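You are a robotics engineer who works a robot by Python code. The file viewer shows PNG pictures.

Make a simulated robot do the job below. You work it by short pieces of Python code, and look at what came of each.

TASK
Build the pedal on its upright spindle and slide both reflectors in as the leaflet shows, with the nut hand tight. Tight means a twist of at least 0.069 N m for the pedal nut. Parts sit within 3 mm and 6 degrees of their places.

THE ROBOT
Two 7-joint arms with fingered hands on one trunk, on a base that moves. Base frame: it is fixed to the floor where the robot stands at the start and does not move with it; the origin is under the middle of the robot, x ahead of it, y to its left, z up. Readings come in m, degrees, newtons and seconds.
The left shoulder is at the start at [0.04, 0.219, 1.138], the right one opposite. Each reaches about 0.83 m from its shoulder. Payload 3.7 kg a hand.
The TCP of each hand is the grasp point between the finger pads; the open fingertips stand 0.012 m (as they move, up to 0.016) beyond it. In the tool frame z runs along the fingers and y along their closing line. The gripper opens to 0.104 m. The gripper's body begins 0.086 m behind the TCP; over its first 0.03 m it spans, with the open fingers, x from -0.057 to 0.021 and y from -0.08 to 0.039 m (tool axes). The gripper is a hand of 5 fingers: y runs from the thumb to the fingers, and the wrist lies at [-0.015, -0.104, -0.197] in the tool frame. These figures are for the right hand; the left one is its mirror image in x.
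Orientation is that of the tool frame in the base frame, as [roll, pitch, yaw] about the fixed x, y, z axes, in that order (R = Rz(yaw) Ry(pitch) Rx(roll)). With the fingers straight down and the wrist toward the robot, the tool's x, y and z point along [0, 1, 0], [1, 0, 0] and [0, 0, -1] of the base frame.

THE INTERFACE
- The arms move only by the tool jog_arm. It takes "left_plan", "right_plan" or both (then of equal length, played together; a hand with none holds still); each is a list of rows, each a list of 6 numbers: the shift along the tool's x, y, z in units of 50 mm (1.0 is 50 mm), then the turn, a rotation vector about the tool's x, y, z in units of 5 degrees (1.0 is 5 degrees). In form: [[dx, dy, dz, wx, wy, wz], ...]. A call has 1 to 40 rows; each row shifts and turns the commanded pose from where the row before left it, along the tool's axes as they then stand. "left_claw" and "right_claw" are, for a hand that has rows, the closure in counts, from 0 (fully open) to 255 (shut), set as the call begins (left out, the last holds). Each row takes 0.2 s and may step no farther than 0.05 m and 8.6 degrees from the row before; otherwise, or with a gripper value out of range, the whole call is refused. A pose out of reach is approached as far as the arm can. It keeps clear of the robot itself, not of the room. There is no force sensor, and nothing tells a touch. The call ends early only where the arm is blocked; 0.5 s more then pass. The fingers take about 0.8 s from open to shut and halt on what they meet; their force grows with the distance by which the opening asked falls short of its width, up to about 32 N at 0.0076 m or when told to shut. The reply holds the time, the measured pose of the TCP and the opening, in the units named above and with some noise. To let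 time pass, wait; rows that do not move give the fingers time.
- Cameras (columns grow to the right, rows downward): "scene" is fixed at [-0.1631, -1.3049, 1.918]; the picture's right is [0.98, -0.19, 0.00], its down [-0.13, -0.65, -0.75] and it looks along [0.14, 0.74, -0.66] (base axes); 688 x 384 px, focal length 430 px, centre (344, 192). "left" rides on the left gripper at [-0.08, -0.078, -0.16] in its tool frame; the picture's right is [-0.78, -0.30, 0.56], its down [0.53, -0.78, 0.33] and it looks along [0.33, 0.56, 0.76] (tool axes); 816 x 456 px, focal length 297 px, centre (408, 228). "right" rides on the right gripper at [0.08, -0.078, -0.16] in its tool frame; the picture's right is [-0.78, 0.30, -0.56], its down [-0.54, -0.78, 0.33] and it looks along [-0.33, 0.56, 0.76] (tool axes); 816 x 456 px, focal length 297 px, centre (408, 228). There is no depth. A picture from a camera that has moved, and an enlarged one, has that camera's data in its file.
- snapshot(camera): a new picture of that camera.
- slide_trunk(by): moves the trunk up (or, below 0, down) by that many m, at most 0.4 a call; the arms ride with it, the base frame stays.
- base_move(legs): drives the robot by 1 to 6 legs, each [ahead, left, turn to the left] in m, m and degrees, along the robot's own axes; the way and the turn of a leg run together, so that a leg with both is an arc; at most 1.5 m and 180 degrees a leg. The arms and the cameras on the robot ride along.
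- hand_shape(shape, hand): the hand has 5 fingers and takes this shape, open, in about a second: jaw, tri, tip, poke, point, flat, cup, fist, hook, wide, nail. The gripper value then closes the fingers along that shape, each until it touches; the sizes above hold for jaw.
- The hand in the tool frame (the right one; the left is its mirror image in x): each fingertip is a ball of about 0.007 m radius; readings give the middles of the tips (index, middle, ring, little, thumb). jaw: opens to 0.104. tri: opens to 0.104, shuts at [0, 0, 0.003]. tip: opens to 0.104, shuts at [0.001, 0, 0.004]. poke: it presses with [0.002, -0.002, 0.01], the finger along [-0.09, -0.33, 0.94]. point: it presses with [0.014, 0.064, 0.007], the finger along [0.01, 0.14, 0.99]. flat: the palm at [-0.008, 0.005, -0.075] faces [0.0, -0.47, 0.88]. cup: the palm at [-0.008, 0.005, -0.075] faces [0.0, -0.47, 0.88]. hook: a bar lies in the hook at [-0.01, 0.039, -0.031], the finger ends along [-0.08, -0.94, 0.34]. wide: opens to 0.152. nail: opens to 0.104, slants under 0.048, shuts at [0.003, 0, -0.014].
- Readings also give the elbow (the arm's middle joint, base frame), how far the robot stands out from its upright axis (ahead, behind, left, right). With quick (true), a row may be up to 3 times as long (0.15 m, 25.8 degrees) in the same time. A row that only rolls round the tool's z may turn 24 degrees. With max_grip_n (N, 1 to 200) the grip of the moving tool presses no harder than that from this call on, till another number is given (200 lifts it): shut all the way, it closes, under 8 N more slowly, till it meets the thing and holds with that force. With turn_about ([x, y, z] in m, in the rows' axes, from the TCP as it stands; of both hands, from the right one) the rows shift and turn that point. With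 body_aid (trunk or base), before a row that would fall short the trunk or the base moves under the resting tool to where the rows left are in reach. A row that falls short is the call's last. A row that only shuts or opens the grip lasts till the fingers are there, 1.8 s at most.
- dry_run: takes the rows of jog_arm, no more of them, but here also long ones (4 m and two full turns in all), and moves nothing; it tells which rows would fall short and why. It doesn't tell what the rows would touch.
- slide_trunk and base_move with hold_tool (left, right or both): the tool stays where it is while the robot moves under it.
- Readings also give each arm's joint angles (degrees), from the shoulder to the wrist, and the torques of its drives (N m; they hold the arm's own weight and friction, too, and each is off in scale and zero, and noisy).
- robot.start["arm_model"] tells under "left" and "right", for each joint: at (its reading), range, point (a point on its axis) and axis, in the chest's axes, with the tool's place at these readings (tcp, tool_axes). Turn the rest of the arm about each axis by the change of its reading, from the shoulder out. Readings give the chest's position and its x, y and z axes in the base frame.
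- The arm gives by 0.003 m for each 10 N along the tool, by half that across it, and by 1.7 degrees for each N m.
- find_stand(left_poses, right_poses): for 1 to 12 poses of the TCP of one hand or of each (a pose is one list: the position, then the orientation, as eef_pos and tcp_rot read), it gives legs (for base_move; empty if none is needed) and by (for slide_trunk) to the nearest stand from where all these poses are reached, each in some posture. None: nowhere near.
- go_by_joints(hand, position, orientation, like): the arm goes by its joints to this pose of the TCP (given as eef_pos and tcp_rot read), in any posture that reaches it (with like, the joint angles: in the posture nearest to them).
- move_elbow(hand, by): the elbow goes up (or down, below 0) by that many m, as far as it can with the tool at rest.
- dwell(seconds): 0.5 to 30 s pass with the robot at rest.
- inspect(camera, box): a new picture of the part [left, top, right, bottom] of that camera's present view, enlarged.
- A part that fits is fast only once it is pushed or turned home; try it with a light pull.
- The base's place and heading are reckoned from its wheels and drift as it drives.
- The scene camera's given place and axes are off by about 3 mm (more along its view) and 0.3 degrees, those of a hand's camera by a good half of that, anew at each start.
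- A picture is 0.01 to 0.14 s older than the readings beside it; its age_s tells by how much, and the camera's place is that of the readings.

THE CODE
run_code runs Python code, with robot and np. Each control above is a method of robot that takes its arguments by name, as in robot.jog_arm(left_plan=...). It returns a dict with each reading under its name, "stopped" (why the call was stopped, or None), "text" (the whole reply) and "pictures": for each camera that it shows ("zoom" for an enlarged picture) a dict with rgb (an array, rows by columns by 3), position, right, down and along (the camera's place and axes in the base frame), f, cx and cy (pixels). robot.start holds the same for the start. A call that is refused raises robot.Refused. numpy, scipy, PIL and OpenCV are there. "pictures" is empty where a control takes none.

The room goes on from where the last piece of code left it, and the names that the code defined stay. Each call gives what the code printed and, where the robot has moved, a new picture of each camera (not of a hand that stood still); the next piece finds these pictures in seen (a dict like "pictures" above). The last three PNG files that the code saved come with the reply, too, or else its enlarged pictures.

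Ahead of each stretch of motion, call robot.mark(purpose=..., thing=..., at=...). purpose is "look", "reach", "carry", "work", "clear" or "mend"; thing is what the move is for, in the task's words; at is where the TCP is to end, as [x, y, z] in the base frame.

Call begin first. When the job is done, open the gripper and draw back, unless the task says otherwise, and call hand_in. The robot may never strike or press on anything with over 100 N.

Request:
begin()

```text
The code runs in /workdir/runs/start0.
clock: 0.0
left_eef_pos: [0.5498, 0.02, 1.1998]
left_tcp_rot: [-179.9, -0.2, 90.0]
left_gripper_width: 0.1036
left_shape: jaw
left_fingertips: [[-0.006, 0.058, 0.0031], [0.0109, 0.0585, 0.0041], [0.0279, 0.0602, -0.0005], [0.0434, 0.0569, -0.0184], [0.0004, -0.059, 0.0022]]
left_joint angles: [106.4, 10.5, -62.4, 73.5, 62.9, -105.2, 54.3]
left_joint torques: [15.7, 1.07, 5.19, -1.33, -0.34, 0.34, 0.09]
left_elbow: [0.34, 0.2623, 1.2359]
right_eef_pos: [0.3147, -0.3724, 1.1823]
right_tcp_rot: [-179.9, -0.1, 89.9]
right_gripper_width: 0.1037
right_shape: jaw
right_fingertips: [[0.0069, 0.0582, 0.0026], [-0.0111, 0.059, 0.004], [-0.0274, 0.0588, 0.0], [-0.0434, 0.0568, -0.0187], [0.0004, -0.0586, 0.0023]]
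right_joint angles: [81.1, 79.6, -19.8, 120.4, -83.8, 115.0, -142.7]
right_joint torques: [5.75, 1.96, 3.54, -1.81, -0.45, -0.57, -0.03]
right_elbow: [0.1039, -0.5313, 1.1476]
trunk travel left (down, up): [-0.375, 0.096]
robot x, y, heading: [0.0, 0.0024, 0.1]
stands out: [0.625, 0.36, 0.334, 0.604]
chest position: [0.0014, -0.0016, 1.1367]
chest axes: [[1.0, 0.0, -0.0016], [0.0, 1.0, 0.0018], [0.0016, -0.0018, 1.0]]
at 0 s; pictures: scene, right, left
```

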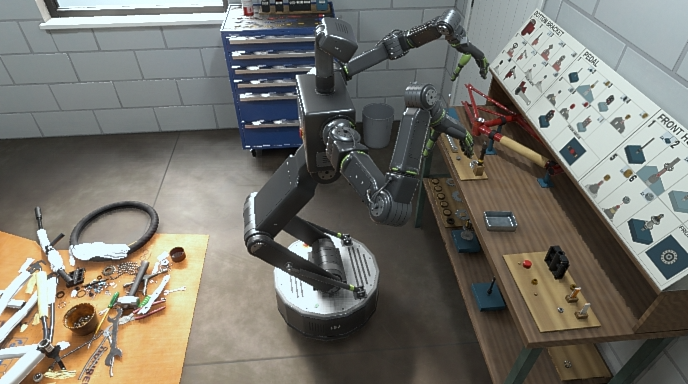

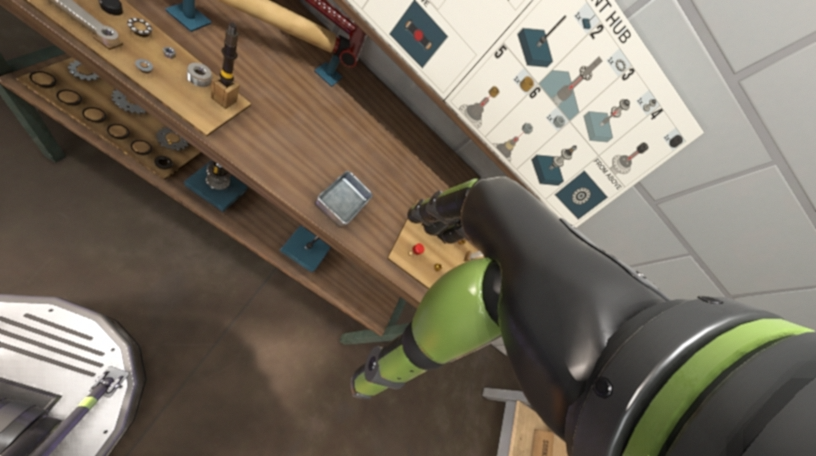

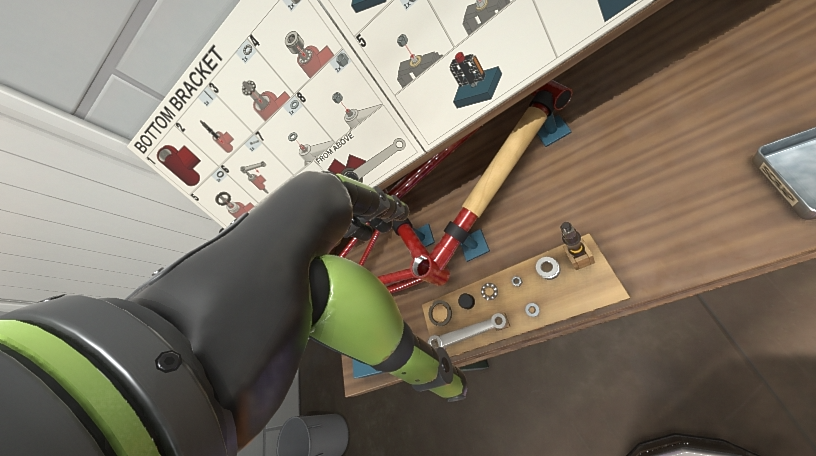

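```python
print(robot.start.keys())
print(robot.start['arm_model'])
from PIL import Image
def save(p,name):
    Image.fromarray(np.asarray(p['rgb']).astype(np.uint8)).save(name)
def insp(cam,box,name):
    r=robot.inspect(camera=cam,box=box)
    p=r['pictures']['zoom']
    save(p,name)
    print({k:v for k,v in p.items() if k!='rgb'},p['rgb'].shape)
    return p
a=insp('scene',[540,40,688,190],'a.png')
b=insp('scene',[480,225,620,345],'b.png')
c=insp('scene',[420,170,560,340],'c.png')
```

```text
dict_keys(['stopped', 'text', 'clock', 'left_eef_pos', 'left_tcp_rot', 'left_gripper_width', 'left_shape', 'left_fingertips', 'left_joint angles', 'left_joint torques', 'left_elbow', 'right_eef_pos', 'right_tcp_rot', 'right_gripper_width', 'right_shape', 'right_fingertips', 'right_joint angles', 'right_joint torques', 'right_elbow', 'trunk travel left (down, up)', 'robot x, y, heading', 'stands out', 'chest position', 'chest axes', 'pictures', 'arm_model'])
{'left': {'at': [106.38, 10.54, -62.38, 73.54, 62.94, -105.21, 54.34], 'range': [[-66.0, 170.0], [-23.0, 147.0], [-147.0, 147.0], [2.0, 144.0], [-164.0, 164.0], [-115.0, 115.0], [-172.0, 172.0]], 'point': [[0.0382, 0.1527, 0.0004], [0.0382, 0.2212, 0.0003], [0.1279, 0.2386, 0.0267], [0.3378, 0.262, 0.0984], [0.3829, 0.1971, 0.1526], [0.4407, 0.0413, 0.2622], [0.4739, 0.0412, 0.2184]], 'axis': [[0.0, -1.0, 0.0018], [-0.2835, 0.0017, 0.959], [-0.9428, -0.1835, -0.2784], [0.3325, -0.4572, -0.8249], [-0.2902, 0.7826, -0.5508], [-0.6478, -0.5843, -0.4888], [-0.6035, 0.0021, 0.7973]], 'slides': [False, False, False, False, False, False, False], 'tcp': [0.5455, 0.0258, 0.0652], 'tool_axes': [[-0.0001, 1.0, -0.0026], [1.0, 0.0001, 0.0021], [0.0021, -0.0026, -1.0]]}, 'right': {'at': [81.1, 79.59, -19.84, 120.35, -83.84, 115.04, -142.66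], 'range': [[-66.0, 170.0], [-23.0, 147.0], [-147.0, 147.0], [2.0, 144.0], [-164.0, 164.0], [-115.0, 115.0], [-172.0, 172.0]], 'point': [[0.0382, -0.1486, 0.0009], [0.0382, -0.2171, 0.001], [0.0552, -0.3107, -0.0014], [0.1043, -0.5278, 0.0104], [0.1421, -0.4925, 0.0911], [0.2055, -0.3828, 0.2446], [0.2387, -0.3828, 0.2007]], 'axis': [[0.0, -1.0, 0.0018], [-0.1531, -0.0018, -0.9882], [0.1785, -0.9836, -0.0259], [-0.8623, -0.1691, 0.4773], [0.3187, 0.5513, 0.771], [-0.4838, 0.7941, -0.3678], [0.6036, -0.0016, -0.7973]], 'slides': [False, False, False, False, False, False, False], 'tcp': [0.3104, -0.3682, 0.0475], 'tool_axes': [[-0.0003, 1.0, -0.0022], [1.0, 0.0003, 0.0022], [0.0022, -0.0022, -1.0]]}}
{'position': array([-0.1631, -1.3049,  1.918 ]), 'right': array([ 0.9817, -0.1905,  0.    ]), 'down': array([-0.1259, -0.6488, -0.7505]), 'along': array([ 0.143 ,  0.7367, -0.6609]), 'f': 1102.1, 'cx': -192.6, 'cy': 389.1, 'age_s': 0.083} (384, 688, 3)
{'position': array([-0.1631, -1.3049,  1.918 ]), 'right': array([ 0.9817, -0.1905,  0.    ]), 'down': array([-0.1259, -0.6488, -0.7505]), 'along': array([ 0.143 ,  0.7367, -0.6609]), 'f': 1377.7, 'cx': -315.2, 'cy': -105.6, 'age_s': 0.083} (384, 688, 3)
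{'position': array([-0.1631, -1.3049,  1.918 ]), 'right': array([ 0.9817, -0.1905,  0.    ]), 'down': array([-0.1259, -0.6488, -0.7505]), 'along': array([ 0.143 ,  0.7367, -0.6609]), 'f': 972.5, 'cx': 14.2, 'cy': 49.7, 'age_s': 0.083} (384, 688, 3)
at 0 s; pictures: a.png, b.png, c.png
```

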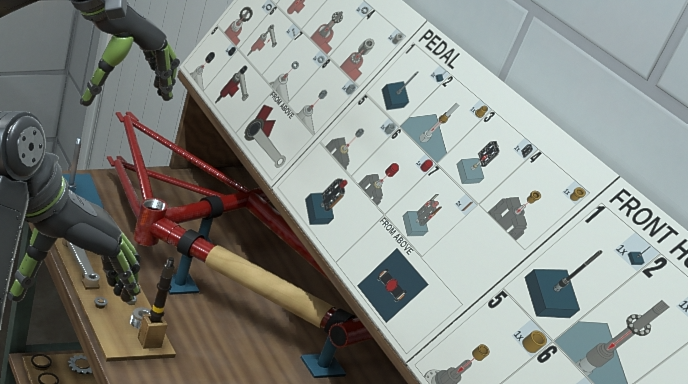

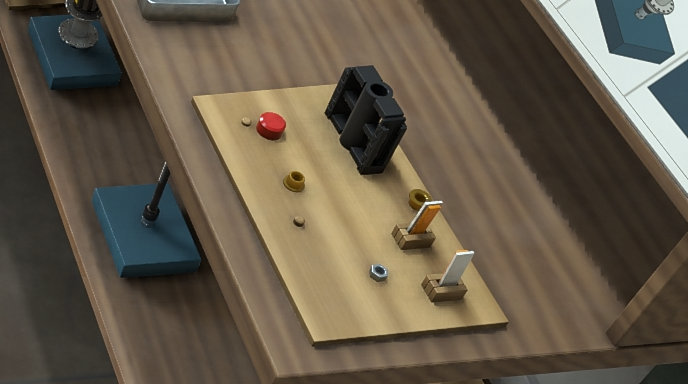

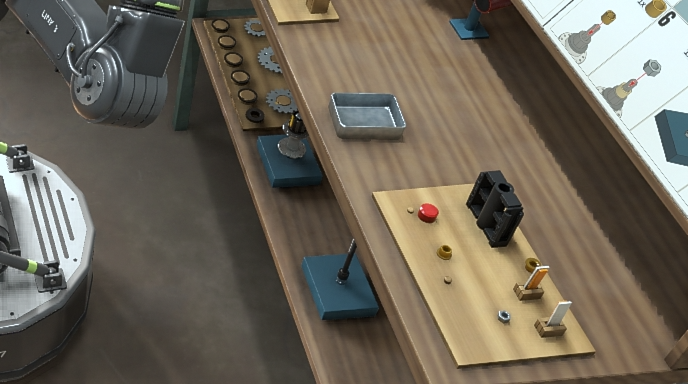

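```python
def insp(cam,box,name,up=2,verbose=False):
    r=robot.inspect(camera=cam,box=box)
    p=r['pictures']['zoom']
    im=Image.fromarray(np.asarray(p['rgb']).astype(np.uint8))
    if up!=1: im=im.resize((int(im.width*up),int(im.height*up)),Image.LANCZOS)
    im.save(name)
    if verbose: print({k:v for k,v in p.items() if k!='rgb'},p['rgb'].shape)
    return p
a=insp('scene',[550,50,664,114],'a.png')
b=insp('scene',[540,95,654,159],'b.png')
c=insp('scene',[530,110,644,174],'c.png')
```

```text
at 0 s; pictures: a.png, b.png, c.png
```

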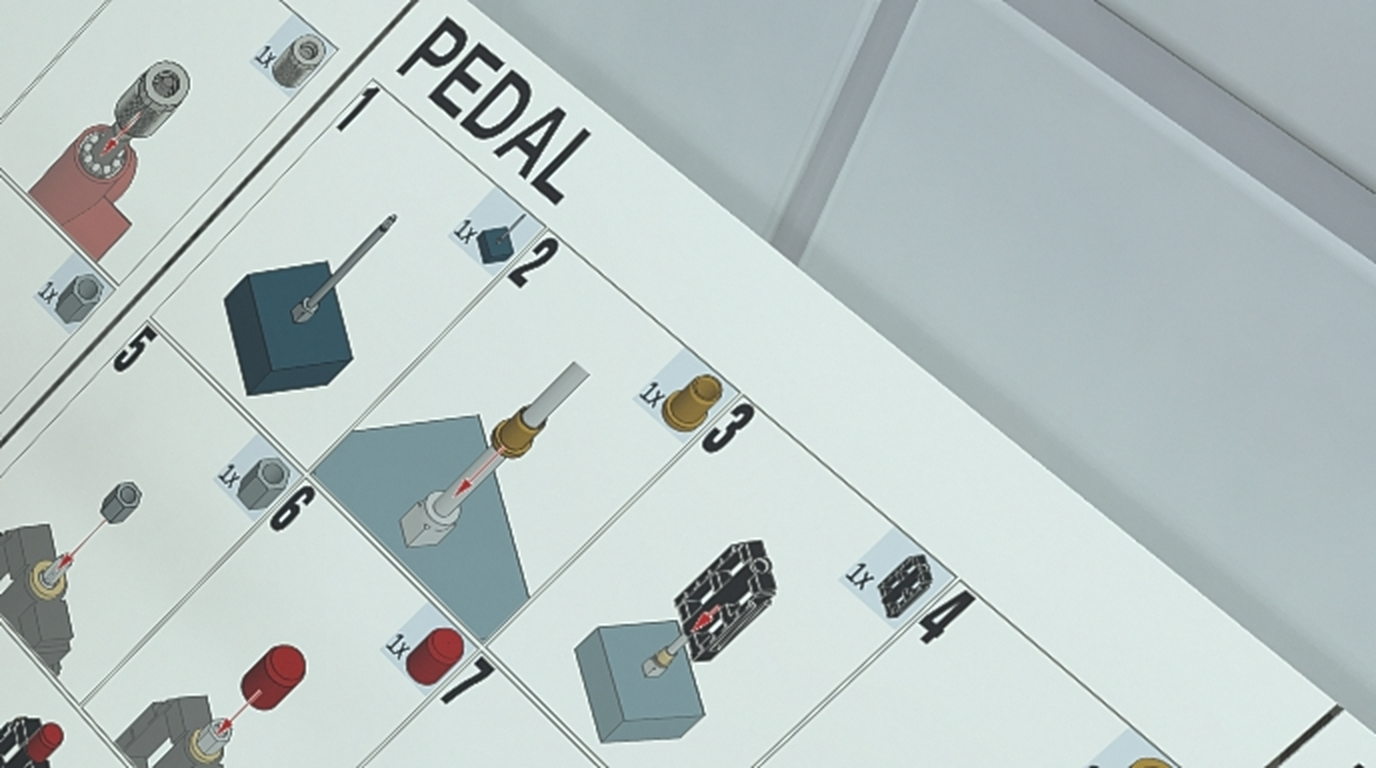

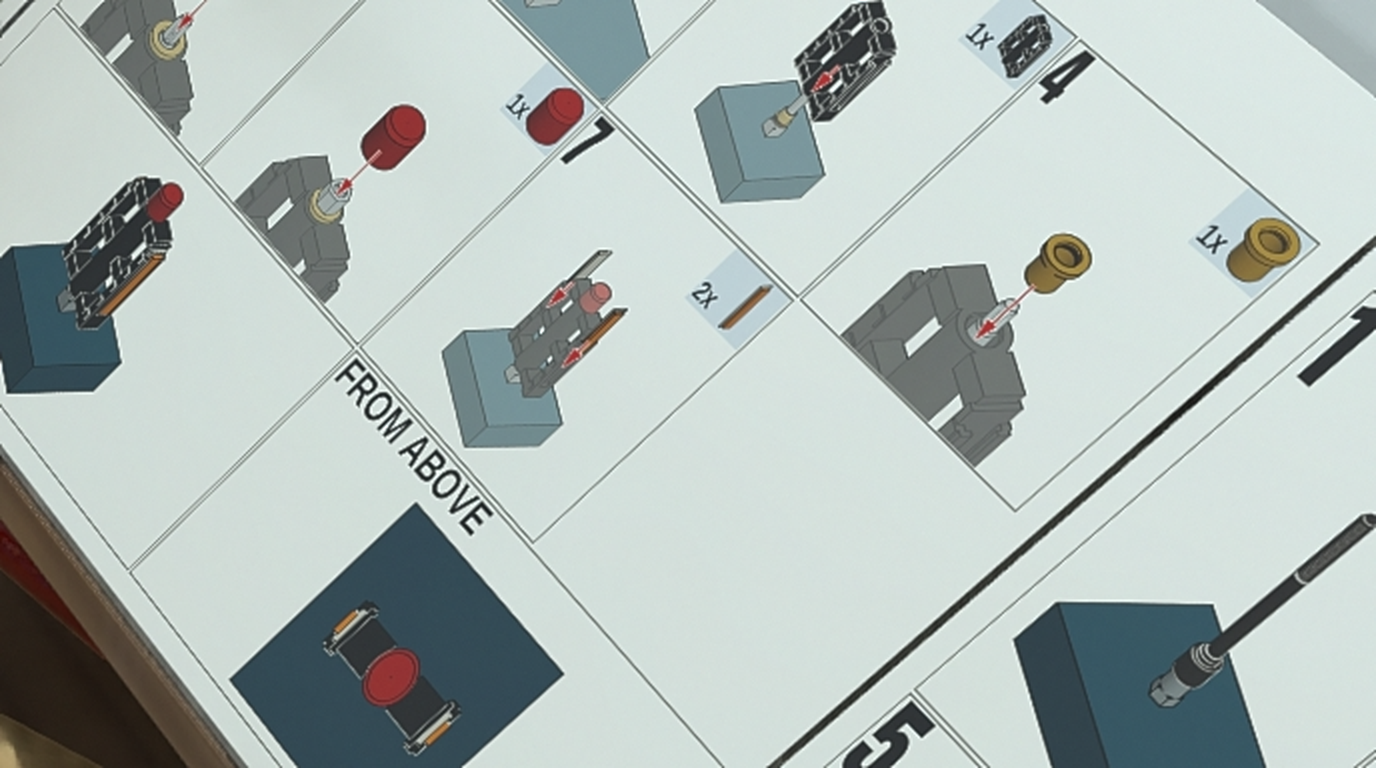

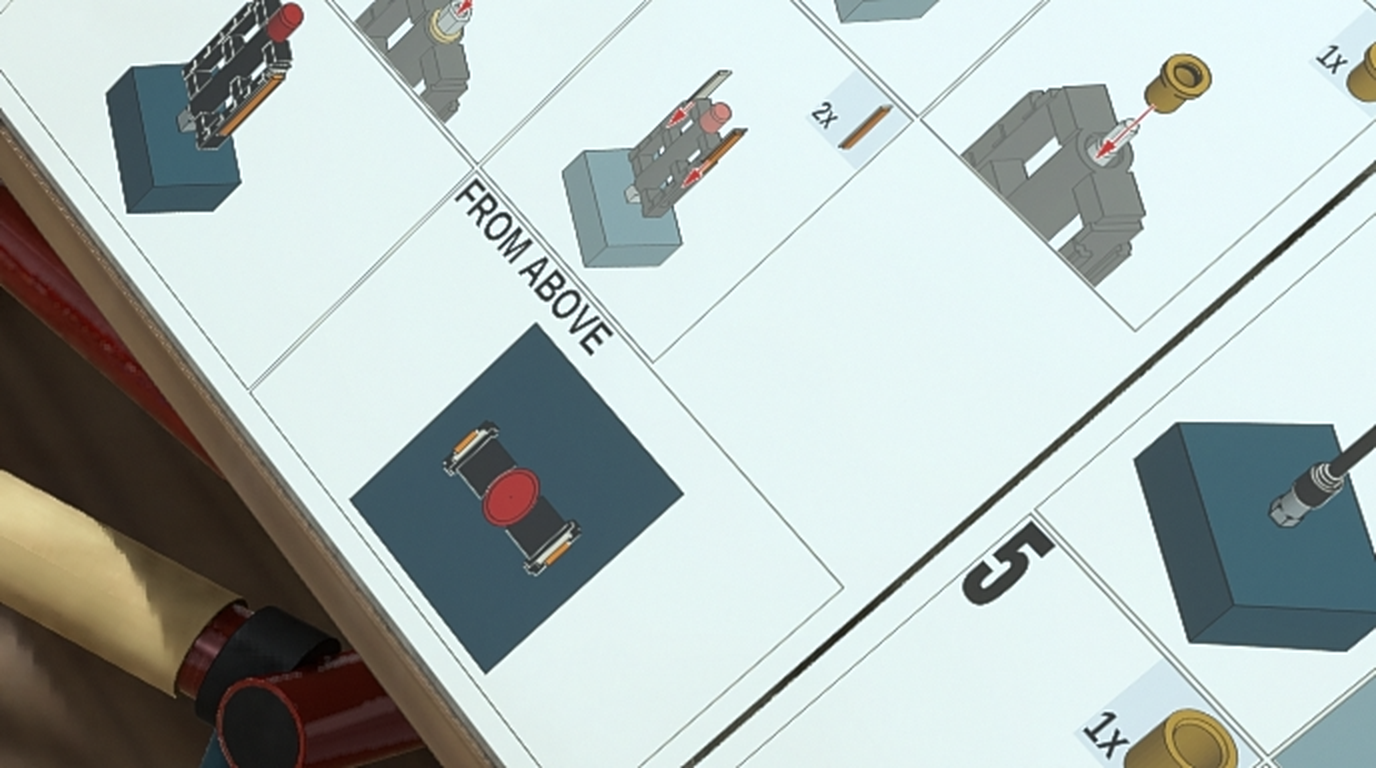

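```python
a=insp('scene',[400,80,514,144],'a.png')
b=insp('scene',[440,260,554,324],'b.png')
c=insp('left',[300,300,480,420],'c.png')
```

```text
at 0 s; pictures: a.png, b.png, c.png
```

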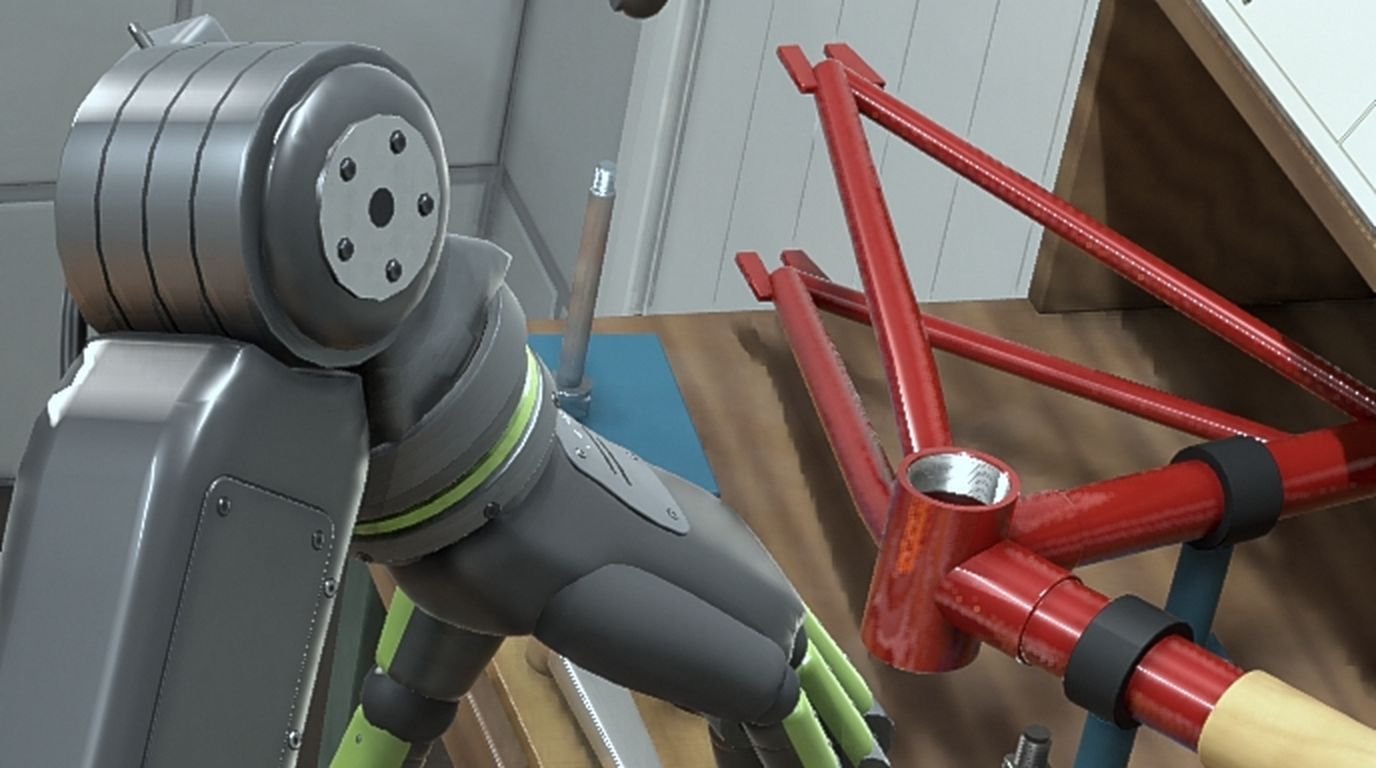

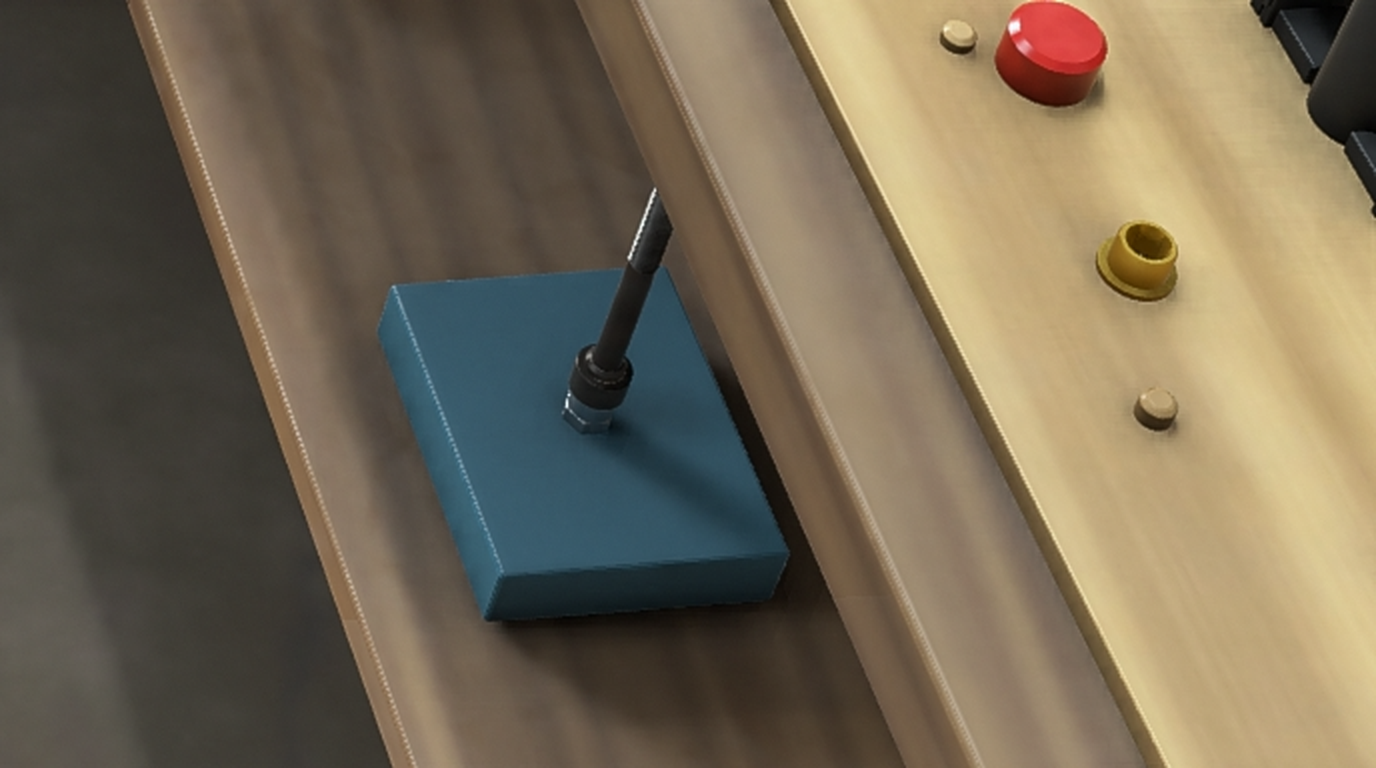

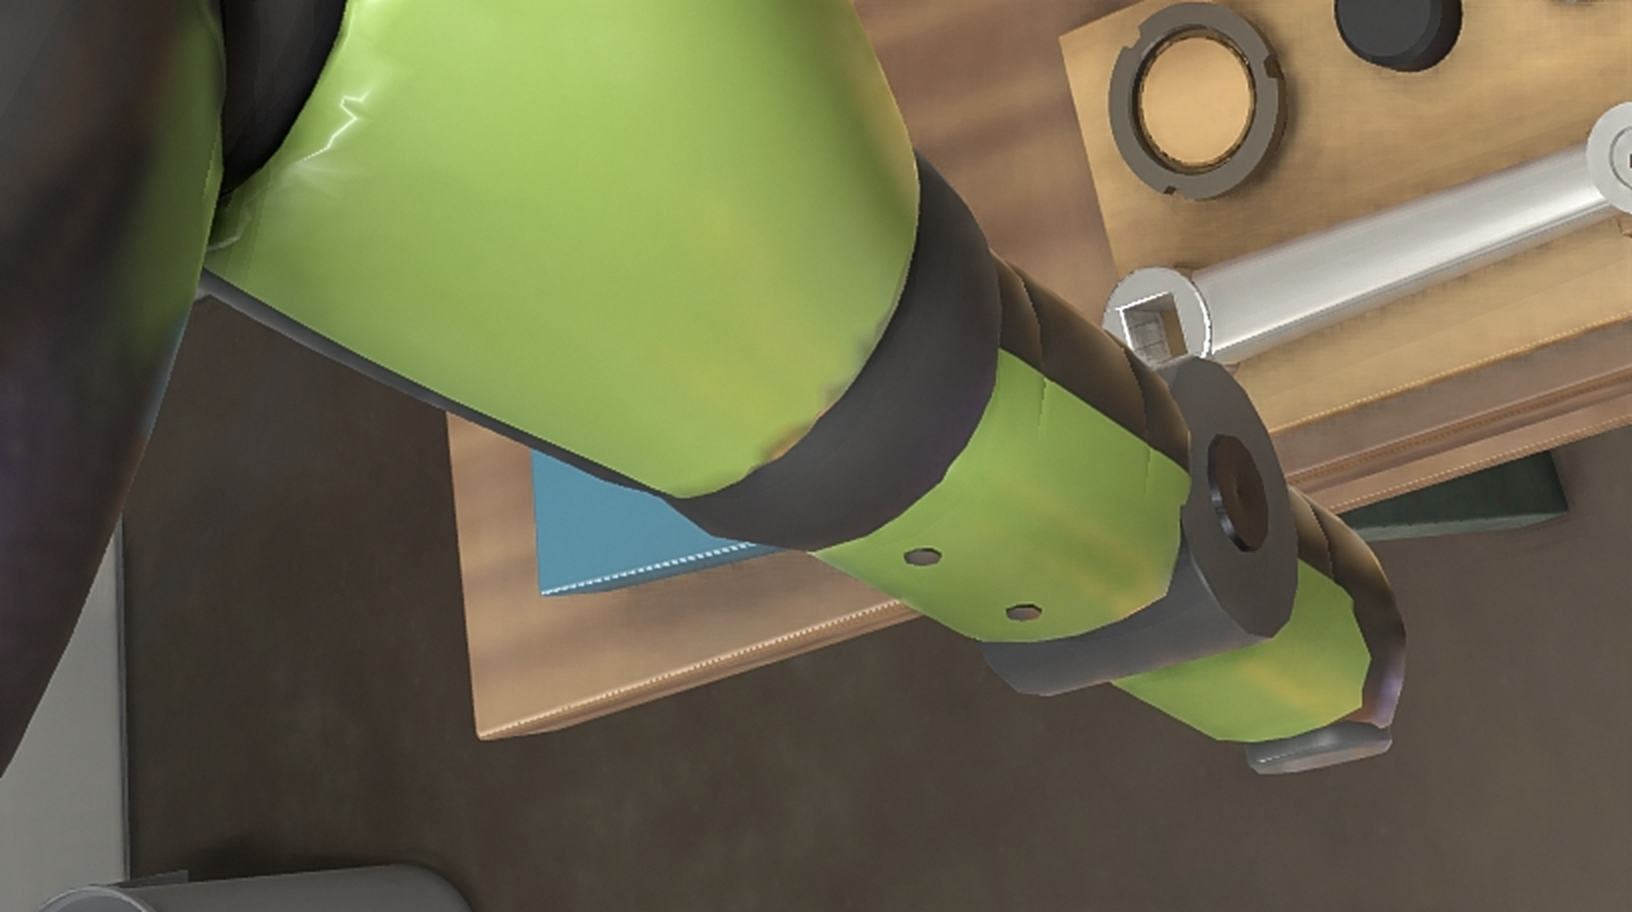

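```python
from scipy.spatial.transform import Rotation as Rot
import cv2, time
def ray(p,u,v):
    d=np.array(p['along'])+np.array(p['right'])*(u-p['cx'])/p['f']+np.array(p['down'])*(v-p['cy'])/p['f']
    return np.array(p['position'],float),d/np.linalg.norm(d)
def onz(p,u,v,z):
    o,d=ray(p,u,v); return o+d*(z-o[2])/d[2]
def proj(p,X):
    X=np.atleast_2d(X)-np.array(p['position'])
    M=np.linalg.inv(np.stack([p['right'],p['down'],p['along']],1))
    c=X@M.T
    return np.stack([p['cx']+p['f']*c[:,0]/c[:,2],p['cy']+p['f']*c[:,1]/c[:,2]],1).squeeze()
def tri(obs):
    A=np.zeros((3,3));b=np.zeros(3);rs=[]
    for p,u,v in obs:
        o,d=ray(p,u,v);M=np.eye(3)-np.outer(d,d);A+=M;b+=M@o;rs.append((o,d))
    X=np.linalg.solve(A,b)
    return X,[np.linalg.norm(np.cross(X-o,d)) for o,d in rs]
def zoom(cam,box,name,up=2):
    p=dict(insp(cam,box,name,up))
    q=dict(p); q['f']=p['f']*up; q['cx']=p['cx']*up; q['cy']=p['cy']*up
    q['rgb']=np.array(Image.open(name))
    return q
np.set_printoptions(precision=4,suppress=True,linewidth=160)
S0=robot.start['pictures']
for k in S0: print(k,{kk:v for kk,v in S0[k].items() if kk!='rgb'})
zs=zoom('scene',[490,240,610,340],'a.png')
zr=zoom('right',[290,150,500,300],'b.png')
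zl=zoom('left',[680,90,816,240],'c.png',1.5)
```

```text
scene {'position': array([-0.1631, -1.3049,  1.918 ]), 'right': array([ 0.9817, -0.1905,  0.    ]), 'down': array([-0.1259, -0.6488, -0.7505]), 'along': array([ 0.143 ,  0.7367, -0.6609]), 'f': 430.5, 'cx': 344.0, 'cy': 192.0, 'age_s': 0.083}
right {'position': array([ 0.2367, -0.2938,  1.3433]), 'right': array([ 0.2964, -0.7765,  0.556 ]), 'down': array([-0.7769, -0.5347, -0.3326]), 'along': array([ 0.5555, -0.3334, -0.7617]), 'f': 297.0, 'cx': 408.0, 'cy': 228.0, 'age_s': 0.083}
left {'position': array([ 0.4727, -0.0598,  1.3606]), 'right': array([-0.2965, -0.7761, -0.5564]), 'down': array([-0.7764,  0.5352, -0.3328]), 'along': array([ 0.5561,  0.3334, -0.7614]), 'f': 297.0, 'cx': 408.0, 'cy': 228.0, 'age_s': 0.1}
at 0 s; pictures: a.png, b.png, c.png
```

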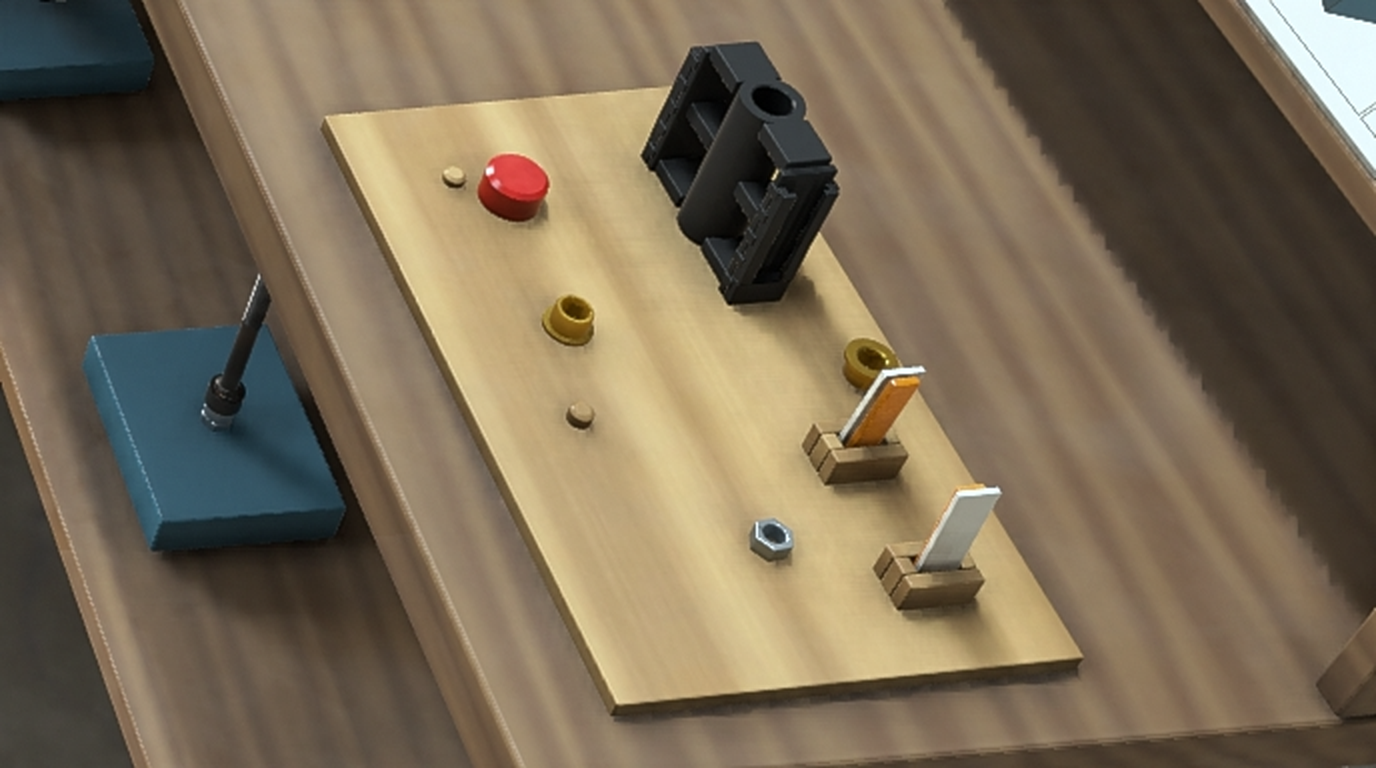

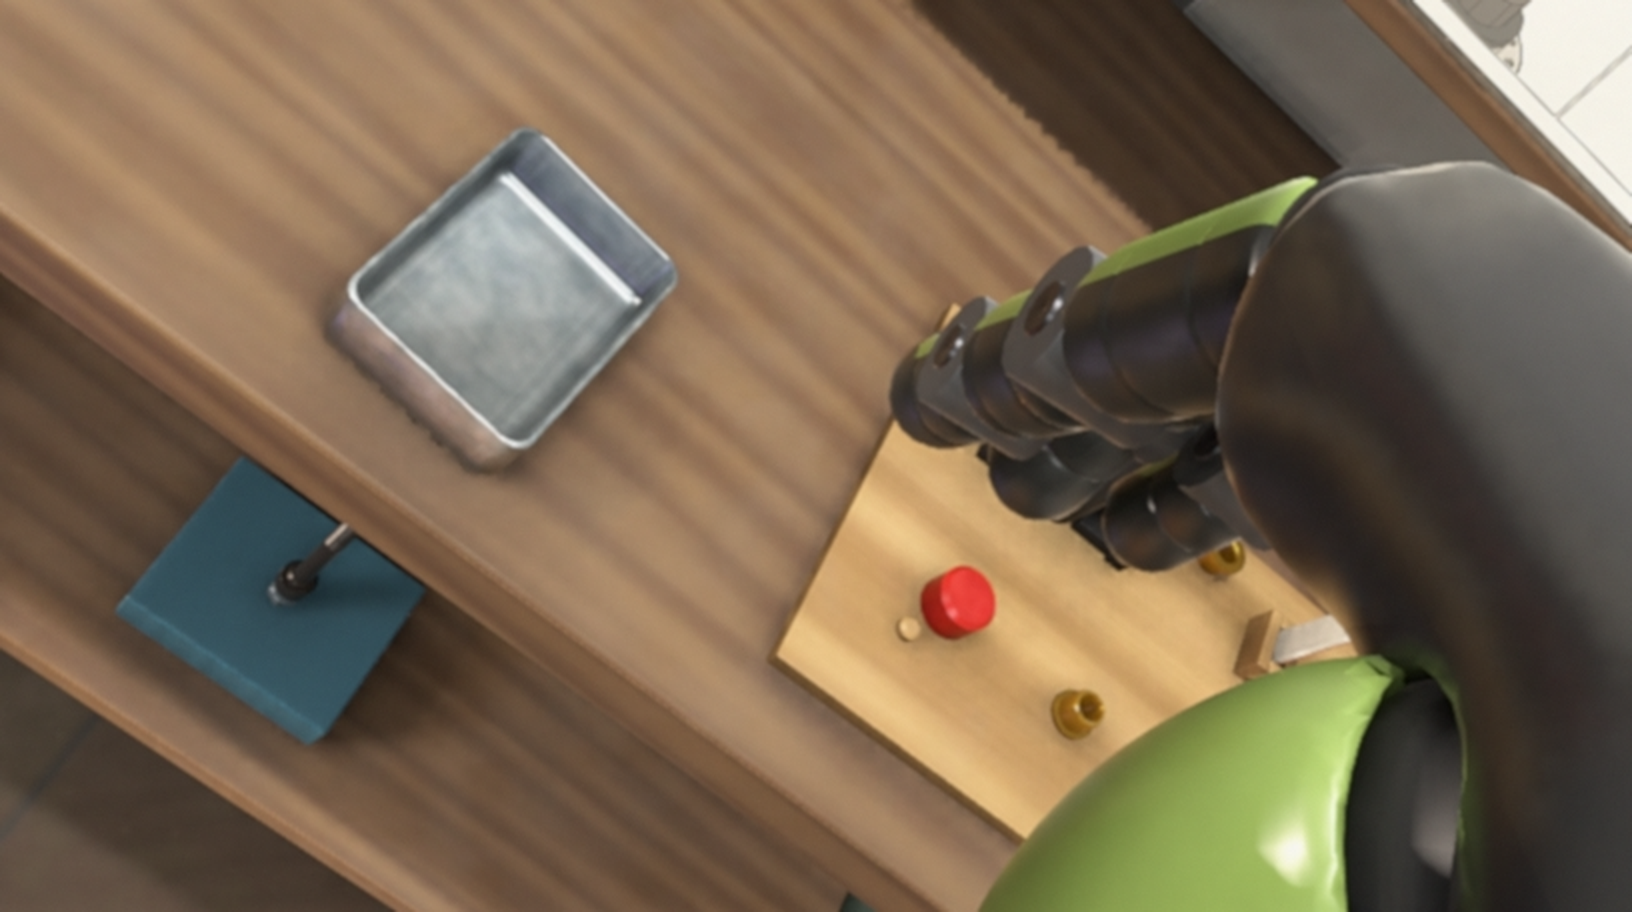

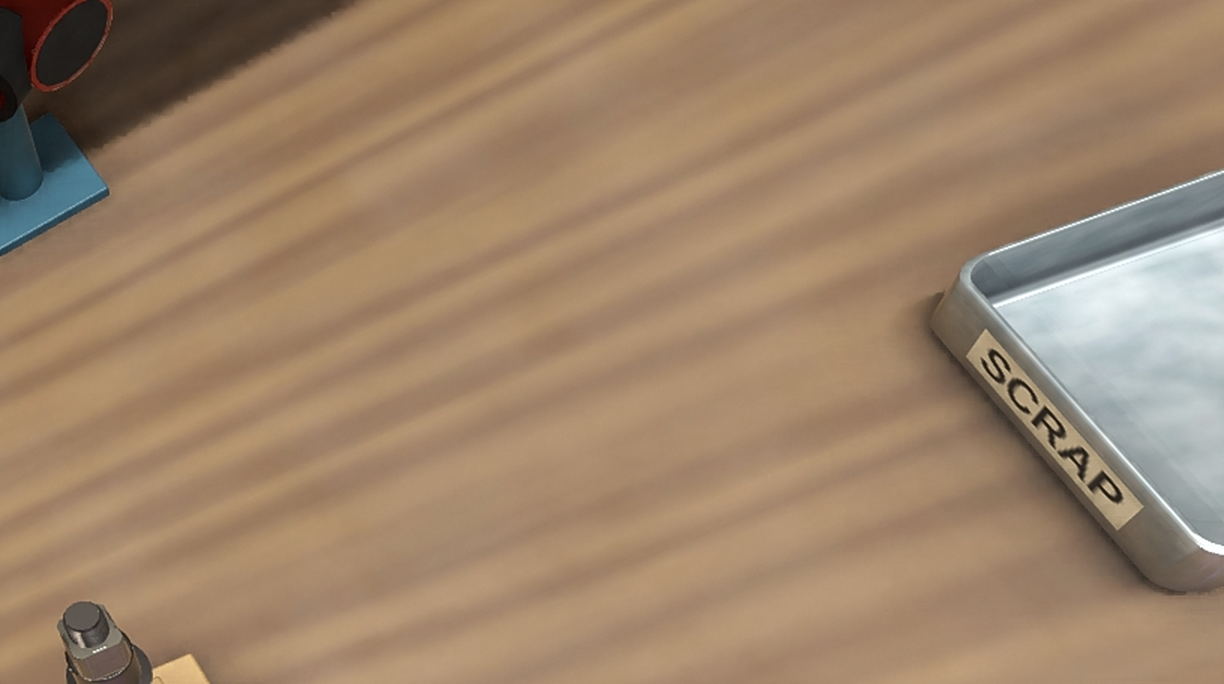

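```python
for n,(a,b) in {'corner':((326,116),(776,655)),'peg':((454,175),(908,628)),'captop':((516,176),(966,597)),'bush1top':((574,307),(1091,706)),'bush2top':((870,355),(1231,553))}.items():
    print(n,tri([(zs,*a),(zr,*b)]))
z1=zoom('scene',[535,240,599,290],'a.png')
z2=zoom('scene',[540,270,604,320],'b.png')
z3=zoom('scene',[500,245,564,295],'c.png')
```

```text
corner (array([ 0.5204, -0.5007,  0.8321]), [np.float64(0.0018305207465021689), np.float64(0.0018305207465020821)])
peg (array([ 0.5564, -0.5429,  0.8352]), [np.float64(0.0016504713707890658), np.float64(0.0016504713707892321)])
captop (array([ 0.5744, -0.5556,  0.8456]), [np.float64(0.0015972096756335943), np.float64(0.0015972096756339273)])
bush1top (array([ 0.565 , -0.6202,  0.8444]), [np.float64(0.0009729694310473265), np.float64(0.0009729694310474315)])
bush2top (array([ 0.6652, -0.665 ,  0.846 ]), [np.float64(0.0016633982765957658), np.float64(0.0016633982765960629)])
at 0 s; pictures: a.png, b.png, c.png
```

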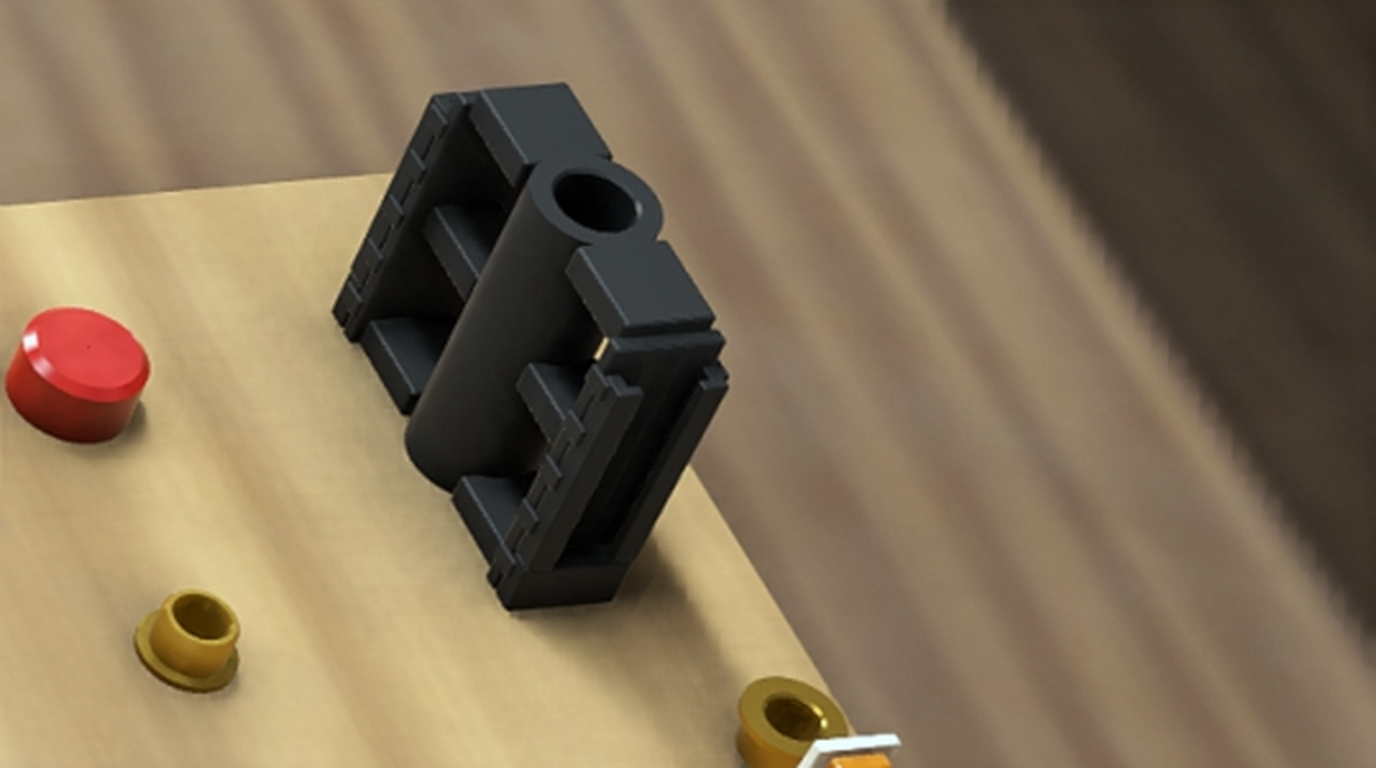

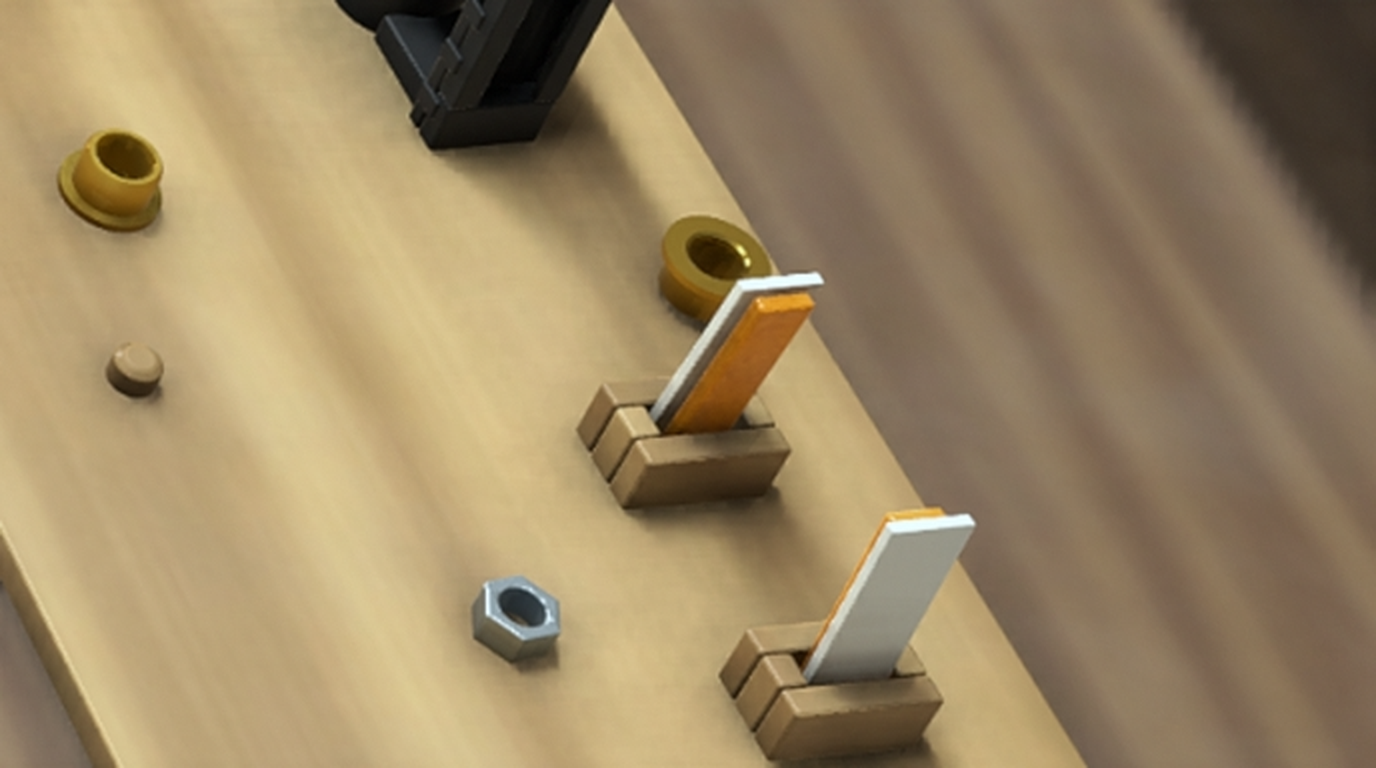

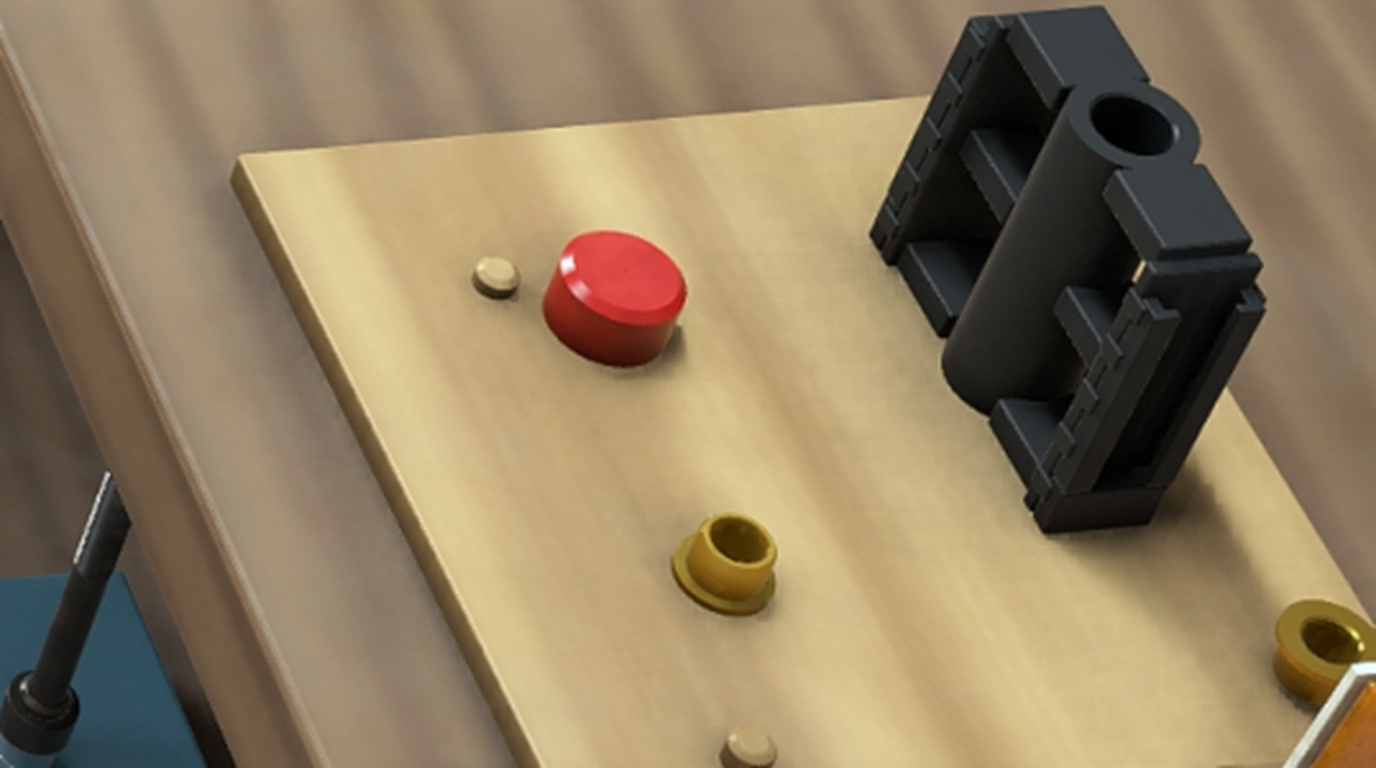

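```python
ZB=0.832
def hgt(p,u,v,xy):
    o,d=ray(p,u,v); t=np.dot(np.array(xy)-o[:2],d[:2])/np.dot(d[:2],d[:2]); return o+t*d
def dia(p,X,px): return px*np.dot(X-p['position'],p['along'])/p['f']
print('board',[onz(zs,*q,ZB) for q in [(326,116),(617,706),(1082,659)]])
# body
bl=onz(z1,512,610,ZB); br=onz(z1,611,600,ZB); print('body bottom near corners',bl,br)
for z in (0.90,0.905,0.91,0.915,0.92):
    print(z,'bore',onz(z1,597,200,z),'topcorners',[onz(z1,*q,z) for q in [(621,327),(714,315),(566,82),(478,90)]])
print('bush1',onz(z2,123,155,0.8444),onz(z2,110,189,0.834))
print('bush2',onz(z2,716,256,0.846))
print('nut',onz(z2,522,606,0.84),[onz(z2,*q,0.84) for q in [(486,582),(522,575),(558,600),(558,628),(524,637),(487,612)]])
print('cap',onz(z3,625,270,0.848))
print('hold1',[onz(z2,*q,ZB) for q in [(626,507),(769,494),(578,431)]])
print('hold2',[onz(z2,*q,ZB) for q in [(770,758),(918,745),(721,675)]])
zp=zoom('scene',[425,90,470,130],'a.png')
zq=zoom('left',[380,0,620,135],'b.png',1.5)
```

```text
board [array([ 0.5226, -0.5001,  0.832 ]), array([ 0.4979, -0.7783,  0.832 ]), array([ 0.6756, -0.7933,  0.832 ])]
body bottom near corners [ 0.6372 -0.6231  0.832 ] [ 0.6582 -0.6246  0.832 ]
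0.9 bore [ 0.6597 -0.5769  0.9   ] topcorners [array([ 0.646 , -0.6074,  0.9   ]), array([ 0.6657, -0.6082,  0.9   ]), array([ 0.6711, -0.5471,  0.9   ]), array([ 0.6523, -0.5457,  0.9   ])]
0.905 bore [ 0.6556 -0.5805  0.905 ] topcorners [array([ 0.642 , -0.6109,  0.905 ]), array([ 0.6617, -0.6116,  0.905 ]), array([ 0.667 , -0.5508,  0.905 ]), array([ 0.6483, -0.5494,  0.905 ])]
0.91 bore [ 0.6516 -0.584   0.91  ] topcorners [array([ 0.6381, -0.6143,  0.91  ]), array([ 0.6576, -0.615 ,  0.91  ]), array([ 0.6629, -0.5546,  0.91  ]), array([ 0.6443, -0.5531,  0.91  ])]
0.915 bore [ 0.6476 -0.5876  0.915 ] topcorners [array([ 0.6341, -0.6177,  0.915 ]), array([ 0.6535, -0.6185,  0.915 ]), array([ 0.6588, -0.5583,  0.915 ]), array([ 0.6403, -0.5569,  0.915 ])]
0.92 bore [ 0.6435 -0.5912  0.92  ] topcorners [array([ 0.6301, -0.6211,  0.92  ]), array([ 0.6494, -0.6219,  0.92  ]), array([ 0.6547, -0.562 ,  0.92  ]), array([ 0.6363, -0.5606,  0.92  ])]
bush1 [ 0.5662 -0.6203  0.8444] [ 0.5664 -0.6209  0.834 ]
bush2 [ 0.6668 -0.6659  0.846 ]
nut [ 0.5889 -0.7276  0.84  ] [array([ 0.5852, -0.7215,  0.84  ]), array([ 0.5928, -0.7214,  0.84  ]), array([ 0.5963, -0.7277,  0.84  ]), array([ 0.5929, -0.7332,  0.84  ]), array([ 0.5855, -0.7337,  0.84  ]), array([ 0.5817, -0.7275,  0.84  ])]
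cap [ 0.5763 -0.5556  0.848 ]
hold1 [array([ 0.6265, -0.7071,  0.832 ]), array([ 0.6552, -0.7097,  0.832 ]), array([ 0.6273, -0.6896,  0.832 ])]
hold2 [array([ 0.6215, -0.7618,  0.832 ]), array([ 0.6501, -0.7646,  0.832 ]), array([ 0.6228, -0.744 ,  0.832 ])]
at 0 s; pictures: a.png, b.png
```

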